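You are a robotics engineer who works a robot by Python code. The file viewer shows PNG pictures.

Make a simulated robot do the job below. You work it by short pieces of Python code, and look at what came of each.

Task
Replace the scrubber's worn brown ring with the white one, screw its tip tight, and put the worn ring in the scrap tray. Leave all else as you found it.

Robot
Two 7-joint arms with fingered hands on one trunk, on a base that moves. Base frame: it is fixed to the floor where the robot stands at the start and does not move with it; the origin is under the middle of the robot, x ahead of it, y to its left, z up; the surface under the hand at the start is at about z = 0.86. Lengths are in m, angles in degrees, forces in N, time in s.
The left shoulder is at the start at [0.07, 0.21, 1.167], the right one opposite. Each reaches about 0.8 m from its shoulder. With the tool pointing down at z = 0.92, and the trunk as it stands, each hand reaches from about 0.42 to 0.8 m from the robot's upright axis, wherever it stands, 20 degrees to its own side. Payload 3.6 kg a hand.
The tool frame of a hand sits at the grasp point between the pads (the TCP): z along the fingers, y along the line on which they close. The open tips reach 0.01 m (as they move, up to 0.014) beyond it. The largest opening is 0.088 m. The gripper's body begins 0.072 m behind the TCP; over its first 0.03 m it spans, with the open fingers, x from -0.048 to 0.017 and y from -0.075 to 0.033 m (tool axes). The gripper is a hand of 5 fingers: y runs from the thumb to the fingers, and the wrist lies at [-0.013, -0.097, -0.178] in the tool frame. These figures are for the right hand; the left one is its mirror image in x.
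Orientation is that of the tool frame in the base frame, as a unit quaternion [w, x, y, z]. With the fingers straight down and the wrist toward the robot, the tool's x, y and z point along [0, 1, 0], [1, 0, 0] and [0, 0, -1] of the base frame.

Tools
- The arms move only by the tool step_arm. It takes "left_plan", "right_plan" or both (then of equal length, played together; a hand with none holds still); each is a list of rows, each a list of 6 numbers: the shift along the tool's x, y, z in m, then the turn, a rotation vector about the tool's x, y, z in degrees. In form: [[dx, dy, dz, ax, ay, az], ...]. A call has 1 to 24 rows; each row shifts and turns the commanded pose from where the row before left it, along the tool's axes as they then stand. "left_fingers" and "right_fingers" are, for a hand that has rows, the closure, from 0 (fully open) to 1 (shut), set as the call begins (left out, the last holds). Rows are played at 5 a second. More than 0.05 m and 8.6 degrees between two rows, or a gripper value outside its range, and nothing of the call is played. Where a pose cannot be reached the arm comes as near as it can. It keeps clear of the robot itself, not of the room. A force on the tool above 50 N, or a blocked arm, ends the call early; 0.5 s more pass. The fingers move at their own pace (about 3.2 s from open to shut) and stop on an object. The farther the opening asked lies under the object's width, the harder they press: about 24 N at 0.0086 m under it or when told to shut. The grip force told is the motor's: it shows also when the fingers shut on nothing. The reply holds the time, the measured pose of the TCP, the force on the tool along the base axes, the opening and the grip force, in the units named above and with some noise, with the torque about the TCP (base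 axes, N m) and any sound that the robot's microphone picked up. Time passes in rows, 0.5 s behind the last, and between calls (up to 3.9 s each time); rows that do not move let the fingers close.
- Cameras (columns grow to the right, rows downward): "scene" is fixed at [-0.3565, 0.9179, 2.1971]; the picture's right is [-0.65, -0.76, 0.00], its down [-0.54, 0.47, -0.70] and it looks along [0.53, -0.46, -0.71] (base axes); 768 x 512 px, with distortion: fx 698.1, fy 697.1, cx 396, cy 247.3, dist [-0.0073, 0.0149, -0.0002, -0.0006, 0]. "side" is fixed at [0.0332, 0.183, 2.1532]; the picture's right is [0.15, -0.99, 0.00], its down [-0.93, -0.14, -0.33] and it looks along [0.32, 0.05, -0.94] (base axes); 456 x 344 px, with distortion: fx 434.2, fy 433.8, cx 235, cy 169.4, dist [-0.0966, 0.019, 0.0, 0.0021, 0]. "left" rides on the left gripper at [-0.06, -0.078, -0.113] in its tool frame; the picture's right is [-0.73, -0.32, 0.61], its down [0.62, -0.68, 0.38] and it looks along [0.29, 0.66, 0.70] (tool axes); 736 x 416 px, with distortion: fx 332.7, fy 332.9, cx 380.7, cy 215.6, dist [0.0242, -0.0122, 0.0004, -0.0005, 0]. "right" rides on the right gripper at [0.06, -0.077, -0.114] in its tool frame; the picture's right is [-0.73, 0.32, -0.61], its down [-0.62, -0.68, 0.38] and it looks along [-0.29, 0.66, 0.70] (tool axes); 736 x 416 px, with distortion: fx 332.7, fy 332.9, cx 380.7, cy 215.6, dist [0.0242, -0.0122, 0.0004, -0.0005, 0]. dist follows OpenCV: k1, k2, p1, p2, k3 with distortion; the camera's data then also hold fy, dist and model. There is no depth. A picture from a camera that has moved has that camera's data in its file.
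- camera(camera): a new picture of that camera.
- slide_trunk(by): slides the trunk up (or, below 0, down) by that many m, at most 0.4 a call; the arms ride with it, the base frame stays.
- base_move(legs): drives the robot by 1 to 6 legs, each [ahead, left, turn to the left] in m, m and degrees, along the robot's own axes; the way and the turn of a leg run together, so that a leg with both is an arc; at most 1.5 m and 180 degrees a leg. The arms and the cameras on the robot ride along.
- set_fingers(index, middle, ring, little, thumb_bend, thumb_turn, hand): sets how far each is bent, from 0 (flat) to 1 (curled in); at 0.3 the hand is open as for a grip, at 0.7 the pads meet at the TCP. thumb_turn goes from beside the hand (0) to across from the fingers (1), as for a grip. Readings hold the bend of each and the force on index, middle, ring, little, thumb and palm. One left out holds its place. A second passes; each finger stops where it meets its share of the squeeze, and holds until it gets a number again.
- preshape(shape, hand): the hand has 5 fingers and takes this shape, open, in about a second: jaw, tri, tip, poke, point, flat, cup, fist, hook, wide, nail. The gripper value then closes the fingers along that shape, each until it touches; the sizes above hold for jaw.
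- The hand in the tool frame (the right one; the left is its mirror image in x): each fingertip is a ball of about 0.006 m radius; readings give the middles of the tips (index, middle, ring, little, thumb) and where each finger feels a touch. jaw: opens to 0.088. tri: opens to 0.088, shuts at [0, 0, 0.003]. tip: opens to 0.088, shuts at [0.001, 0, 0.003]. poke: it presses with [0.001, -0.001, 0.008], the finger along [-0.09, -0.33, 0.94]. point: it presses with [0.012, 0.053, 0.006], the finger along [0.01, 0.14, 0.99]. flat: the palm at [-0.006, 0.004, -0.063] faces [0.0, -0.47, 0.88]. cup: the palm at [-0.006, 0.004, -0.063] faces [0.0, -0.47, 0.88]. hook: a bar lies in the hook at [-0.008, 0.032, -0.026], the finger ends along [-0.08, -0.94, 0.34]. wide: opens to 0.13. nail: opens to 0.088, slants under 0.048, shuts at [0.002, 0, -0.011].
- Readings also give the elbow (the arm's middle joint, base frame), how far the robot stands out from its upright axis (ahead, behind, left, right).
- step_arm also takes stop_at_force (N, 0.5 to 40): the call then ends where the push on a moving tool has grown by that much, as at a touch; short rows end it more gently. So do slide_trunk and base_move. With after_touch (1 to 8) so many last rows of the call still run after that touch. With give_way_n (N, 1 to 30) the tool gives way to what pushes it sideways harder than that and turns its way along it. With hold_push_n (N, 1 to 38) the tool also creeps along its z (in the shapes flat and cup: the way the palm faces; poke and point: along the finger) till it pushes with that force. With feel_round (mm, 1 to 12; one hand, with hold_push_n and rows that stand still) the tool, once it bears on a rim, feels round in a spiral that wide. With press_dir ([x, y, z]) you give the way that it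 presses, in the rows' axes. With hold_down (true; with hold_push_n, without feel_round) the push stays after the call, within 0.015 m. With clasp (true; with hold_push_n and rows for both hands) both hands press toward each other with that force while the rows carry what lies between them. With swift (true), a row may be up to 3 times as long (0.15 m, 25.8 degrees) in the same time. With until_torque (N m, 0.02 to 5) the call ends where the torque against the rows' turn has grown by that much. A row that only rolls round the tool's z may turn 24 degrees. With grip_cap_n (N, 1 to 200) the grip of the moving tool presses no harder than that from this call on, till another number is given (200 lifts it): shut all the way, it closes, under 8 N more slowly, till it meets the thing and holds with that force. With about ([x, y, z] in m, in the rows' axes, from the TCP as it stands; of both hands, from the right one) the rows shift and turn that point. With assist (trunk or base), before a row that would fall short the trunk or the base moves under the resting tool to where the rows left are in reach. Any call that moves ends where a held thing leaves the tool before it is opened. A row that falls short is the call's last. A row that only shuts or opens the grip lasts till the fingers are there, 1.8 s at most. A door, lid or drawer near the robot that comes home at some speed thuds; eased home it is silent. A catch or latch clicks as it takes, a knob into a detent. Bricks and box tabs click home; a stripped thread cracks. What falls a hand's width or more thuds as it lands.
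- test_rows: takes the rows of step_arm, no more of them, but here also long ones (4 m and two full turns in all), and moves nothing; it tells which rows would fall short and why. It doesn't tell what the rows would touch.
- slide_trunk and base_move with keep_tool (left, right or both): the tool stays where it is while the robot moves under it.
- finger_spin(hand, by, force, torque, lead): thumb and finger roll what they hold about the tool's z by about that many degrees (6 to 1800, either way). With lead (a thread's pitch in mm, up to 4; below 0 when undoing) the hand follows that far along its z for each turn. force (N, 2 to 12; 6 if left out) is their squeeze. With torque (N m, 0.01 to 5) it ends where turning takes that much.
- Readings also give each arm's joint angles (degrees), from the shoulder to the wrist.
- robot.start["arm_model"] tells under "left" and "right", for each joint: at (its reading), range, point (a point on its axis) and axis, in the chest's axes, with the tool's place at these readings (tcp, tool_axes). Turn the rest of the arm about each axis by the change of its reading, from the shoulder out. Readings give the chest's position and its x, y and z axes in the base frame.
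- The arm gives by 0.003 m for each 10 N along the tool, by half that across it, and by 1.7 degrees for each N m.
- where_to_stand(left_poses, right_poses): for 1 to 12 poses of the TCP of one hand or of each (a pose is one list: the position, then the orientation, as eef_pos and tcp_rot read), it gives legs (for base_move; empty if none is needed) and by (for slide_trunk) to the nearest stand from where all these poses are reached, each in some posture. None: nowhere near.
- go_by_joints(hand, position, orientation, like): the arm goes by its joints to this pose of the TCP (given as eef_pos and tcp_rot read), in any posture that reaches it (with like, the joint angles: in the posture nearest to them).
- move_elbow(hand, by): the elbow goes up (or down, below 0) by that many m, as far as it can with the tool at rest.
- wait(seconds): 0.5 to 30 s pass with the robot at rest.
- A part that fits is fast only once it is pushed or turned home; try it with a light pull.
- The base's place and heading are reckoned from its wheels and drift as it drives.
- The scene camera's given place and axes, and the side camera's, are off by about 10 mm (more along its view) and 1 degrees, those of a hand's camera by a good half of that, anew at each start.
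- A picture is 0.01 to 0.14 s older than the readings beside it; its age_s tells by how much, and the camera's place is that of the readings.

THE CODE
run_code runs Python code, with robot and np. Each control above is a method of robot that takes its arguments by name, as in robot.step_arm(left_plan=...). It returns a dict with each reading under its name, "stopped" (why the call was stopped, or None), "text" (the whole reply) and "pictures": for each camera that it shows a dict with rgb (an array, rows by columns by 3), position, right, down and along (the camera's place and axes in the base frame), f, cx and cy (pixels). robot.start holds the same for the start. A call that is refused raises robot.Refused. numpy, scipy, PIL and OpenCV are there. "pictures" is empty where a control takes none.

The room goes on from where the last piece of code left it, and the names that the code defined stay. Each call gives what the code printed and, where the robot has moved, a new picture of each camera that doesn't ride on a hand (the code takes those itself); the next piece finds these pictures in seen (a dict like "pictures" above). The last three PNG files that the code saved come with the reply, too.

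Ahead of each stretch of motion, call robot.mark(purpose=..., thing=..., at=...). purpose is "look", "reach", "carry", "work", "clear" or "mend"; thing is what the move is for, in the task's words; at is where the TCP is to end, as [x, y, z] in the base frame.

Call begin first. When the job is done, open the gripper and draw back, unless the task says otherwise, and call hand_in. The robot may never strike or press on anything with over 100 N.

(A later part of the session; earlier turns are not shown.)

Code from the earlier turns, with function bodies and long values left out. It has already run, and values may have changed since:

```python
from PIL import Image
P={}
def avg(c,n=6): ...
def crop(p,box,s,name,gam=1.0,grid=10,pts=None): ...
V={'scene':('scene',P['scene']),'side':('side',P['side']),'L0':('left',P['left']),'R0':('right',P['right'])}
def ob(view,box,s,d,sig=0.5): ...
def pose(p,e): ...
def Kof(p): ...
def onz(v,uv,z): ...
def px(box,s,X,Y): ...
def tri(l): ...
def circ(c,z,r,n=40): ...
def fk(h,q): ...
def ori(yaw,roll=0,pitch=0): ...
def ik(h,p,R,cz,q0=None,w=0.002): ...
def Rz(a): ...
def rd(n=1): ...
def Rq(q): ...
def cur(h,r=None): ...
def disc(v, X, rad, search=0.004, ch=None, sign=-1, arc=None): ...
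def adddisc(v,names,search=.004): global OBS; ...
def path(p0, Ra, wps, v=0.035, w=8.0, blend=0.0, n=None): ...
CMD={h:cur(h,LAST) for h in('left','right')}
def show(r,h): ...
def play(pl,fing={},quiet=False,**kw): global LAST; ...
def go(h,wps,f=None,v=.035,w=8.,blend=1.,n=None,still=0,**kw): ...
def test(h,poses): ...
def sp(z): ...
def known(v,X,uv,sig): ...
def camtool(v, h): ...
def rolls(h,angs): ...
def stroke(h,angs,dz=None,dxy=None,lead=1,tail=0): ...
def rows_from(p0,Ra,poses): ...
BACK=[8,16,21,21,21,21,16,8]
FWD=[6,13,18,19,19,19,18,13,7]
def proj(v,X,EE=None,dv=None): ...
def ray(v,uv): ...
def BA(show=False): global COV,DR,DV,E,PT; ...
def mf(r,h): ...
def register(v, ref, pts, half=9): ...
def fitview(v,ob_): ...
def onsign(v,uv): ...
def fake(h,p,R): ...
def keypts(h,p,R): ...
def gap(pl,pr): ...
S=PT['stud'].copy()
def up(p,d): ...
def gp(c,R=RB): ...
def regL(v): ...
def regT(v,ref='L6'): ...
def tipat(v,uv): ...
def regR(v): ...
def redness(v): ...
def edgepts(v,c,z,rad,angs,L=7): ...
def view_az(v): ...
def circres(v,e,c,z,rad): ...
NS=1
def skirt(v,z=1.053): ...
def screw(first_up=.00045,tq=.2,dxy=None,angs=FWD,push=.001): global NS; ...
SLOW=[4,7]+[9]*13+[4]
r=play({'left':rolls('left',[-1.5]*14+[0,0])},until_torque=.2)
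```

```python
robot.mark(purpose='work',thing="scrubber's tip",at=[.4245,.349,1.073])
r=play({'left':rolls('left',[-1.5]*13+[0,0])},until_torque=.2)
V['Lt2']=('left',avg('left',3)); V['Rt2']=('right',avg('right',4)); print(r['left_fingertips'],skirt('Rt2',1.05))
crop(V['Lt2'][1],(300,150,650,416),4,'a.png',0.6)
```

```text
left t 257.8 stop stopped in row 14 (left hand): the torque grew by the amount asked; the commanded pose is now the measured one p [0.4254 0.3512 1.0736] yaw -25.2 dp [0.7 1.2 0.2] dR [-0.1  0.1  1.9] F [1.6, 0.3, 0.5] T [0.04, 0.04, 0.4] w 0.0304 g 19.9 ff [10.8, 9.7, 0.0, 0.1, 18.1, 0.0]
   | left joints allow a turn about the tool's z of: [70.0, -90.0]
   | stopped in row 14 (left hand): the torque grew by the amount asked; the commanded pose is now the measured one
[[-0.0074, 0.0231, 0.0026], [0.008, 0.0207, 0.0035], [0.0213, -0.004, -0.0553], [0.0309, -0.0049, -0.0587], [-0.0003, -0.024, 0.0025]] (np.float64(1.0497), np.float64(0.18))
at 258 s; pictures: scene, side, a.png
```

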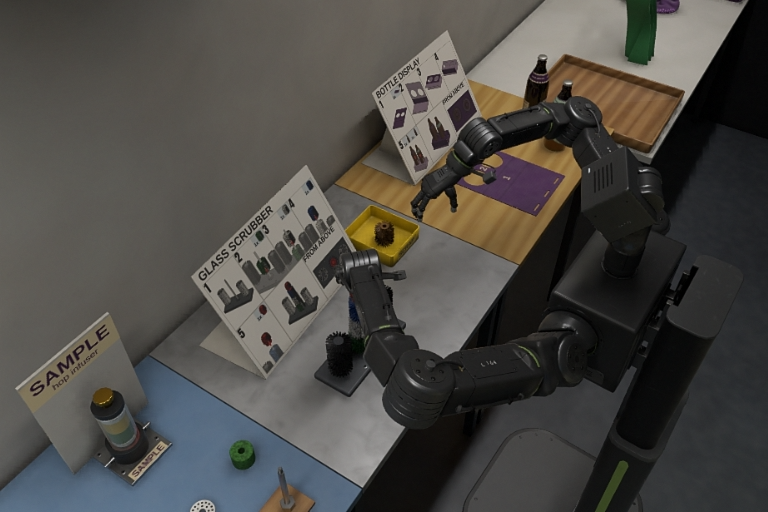

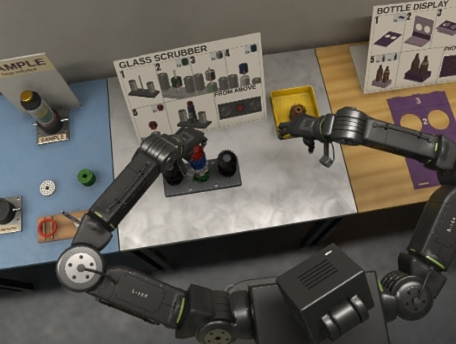

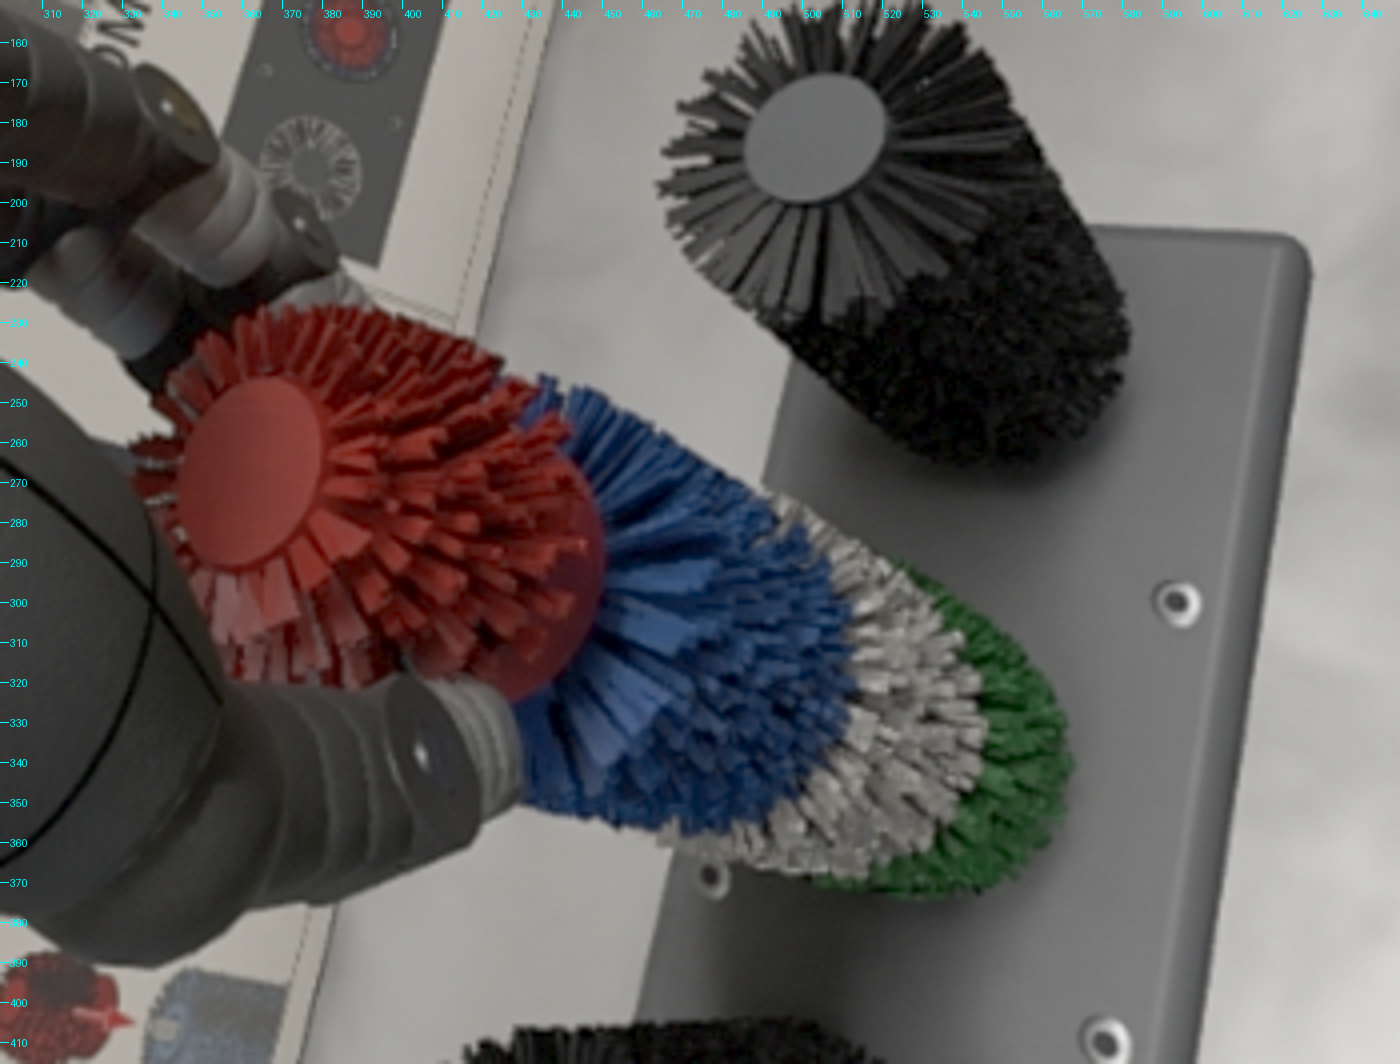

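```python
p0,R_=CMD['left']; END=np.array([.34,.46,1.14])
robot.mark(purpose='clear',thing="scrubber's tip",at=END.tolist())
pl=[CMD['left']]+path(p0,R_,[(up(p0,.055),R_),(END,R_)],v=.025,blend=.8)
r=play({'left':pl},{'left':0.})
V['Le']=('left',avg('left',3)); V['Re']=('right',avg('right',3)); V['se']=('side',avg('side',3)); V['ce']=('scene',avg('scene',3))
print(skirt('Re',1.05))
crop(V['Le'][1],(200,0,736,330),3,'a.png',0.7,grid=50,pts=proj('Le',np.array([PT['tip'],PT['Lp'],PT['Rp']])))
a=np.hstack([P['scene']['rgb'][150:410,180:470],V['ce'][1]['rgb'][150:410,180:470]]); Image.fromarray(a).resize((a.shape[1]*3,a.shape[0]*3),Image.BICUBIC).save('b.png')
crop(V['Re'][1],(0,0,736,416),2,'c.png',0.7,grid=50)
```

```text
left t 262.3 stop None p [0.3418 0.4605 1.139 ] yaw -26.0 dp [ 1.8  0.5 -1. ] dR [-0.2 -0.1 -0.8] F [-0.4, -0.5, -0.4] T [-0.01, -0.01, -0.03] w 0.0814 g 0.1 ff [0.0, 0.0, 0.1, 0.1, 0.0, 0.1]
   | left joints allow a turn about the tool's z of: [40.0, -120.0]
(np.float64(1.0498), np.float64(0.15))
at 265 s; pictures: scene, side, a.png, b.png, c.png
```

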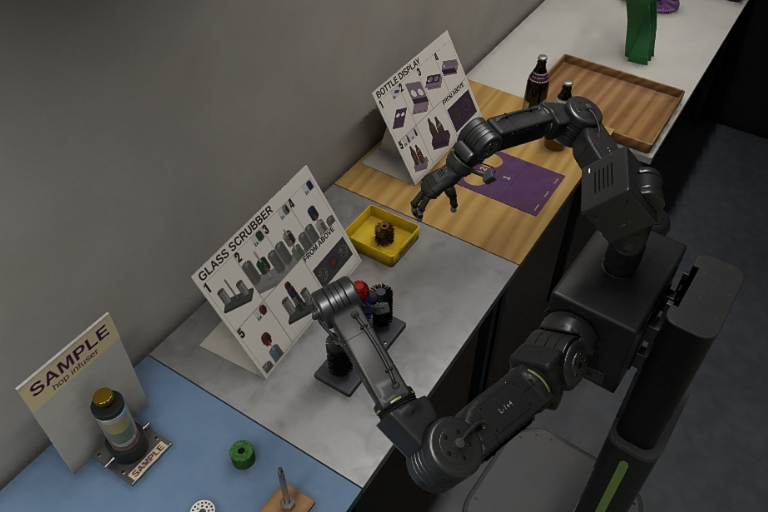

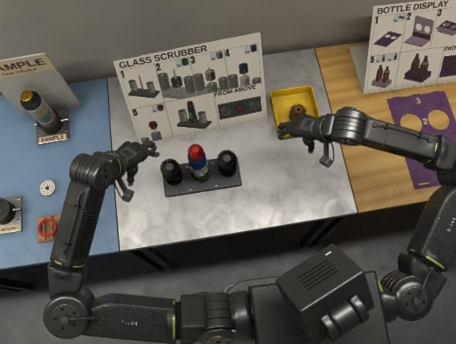

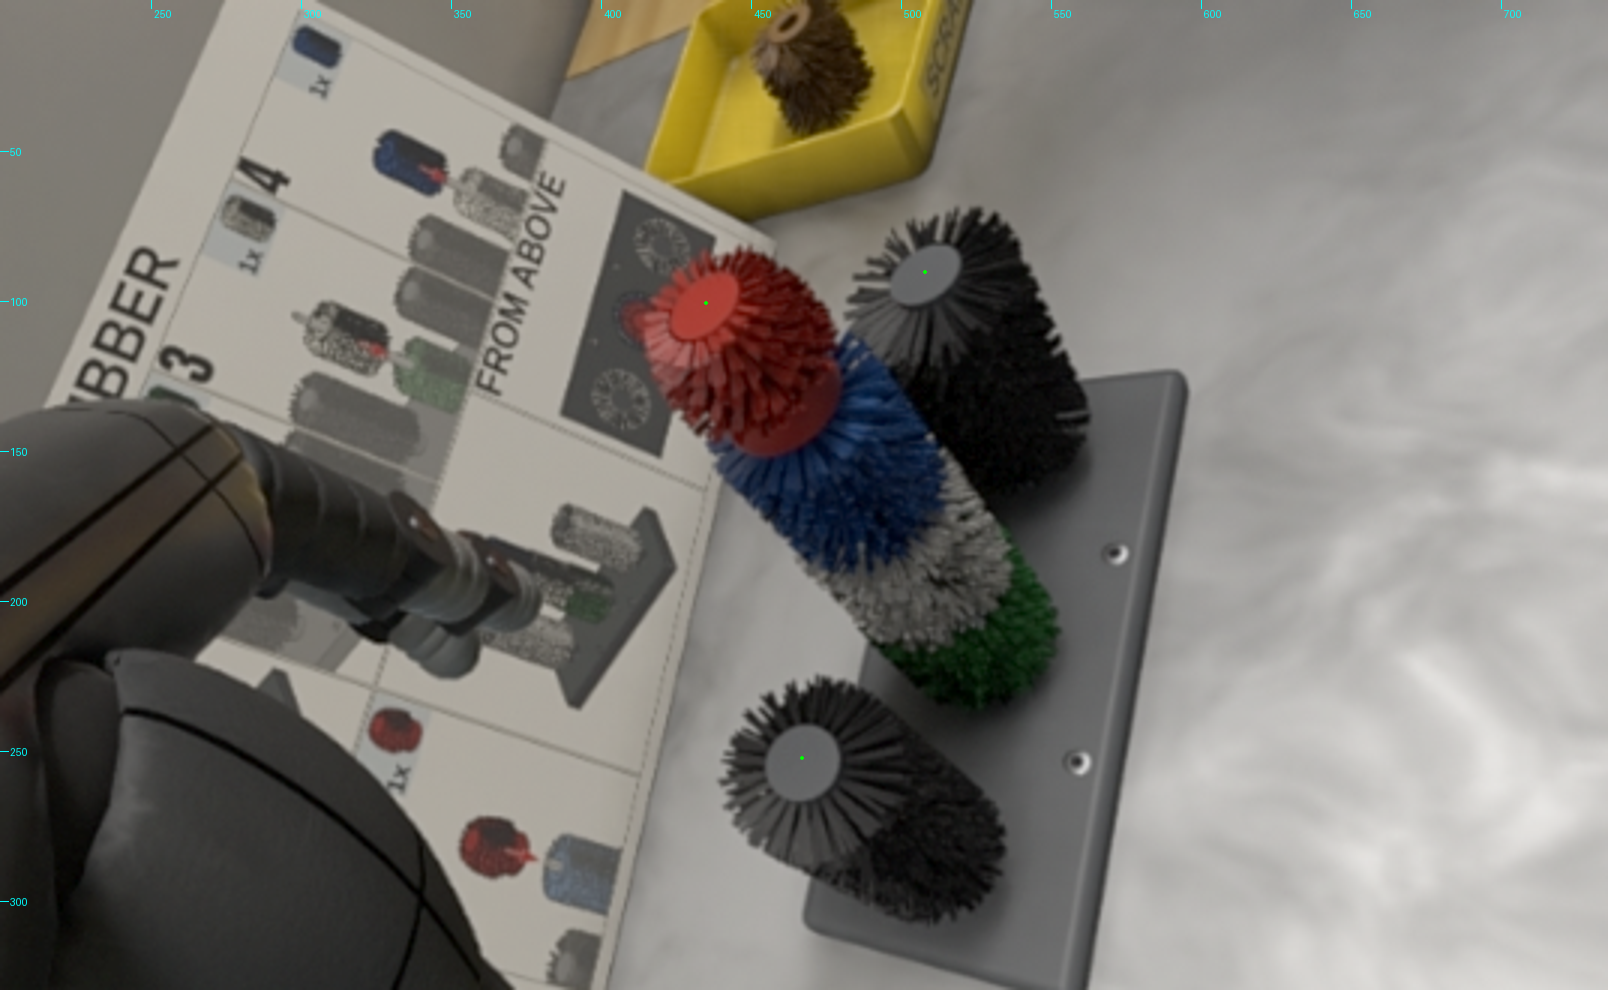

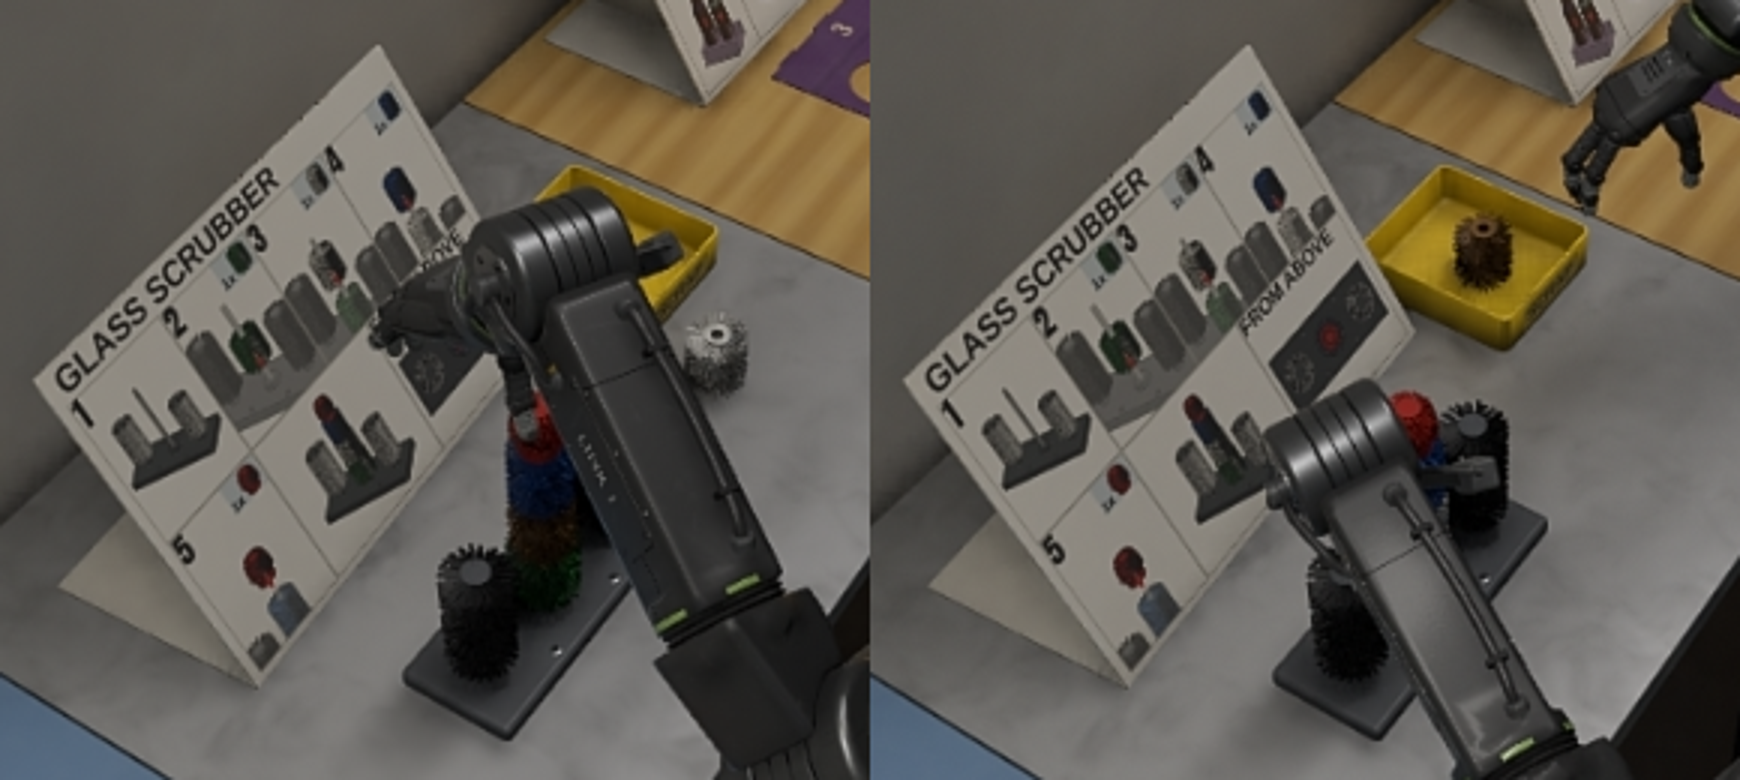

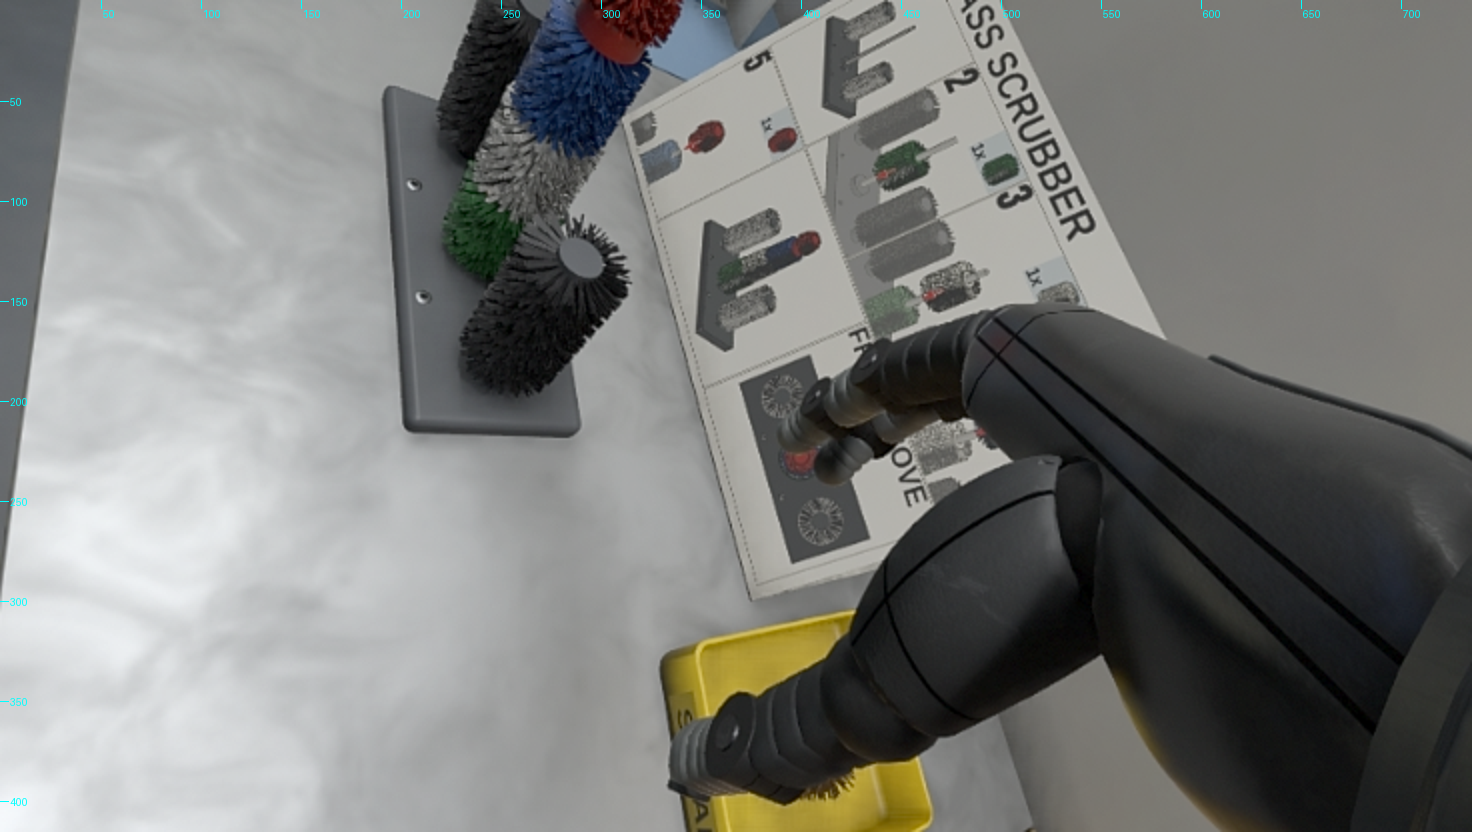

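Request:
hand_in()

```text
Handed in.
```

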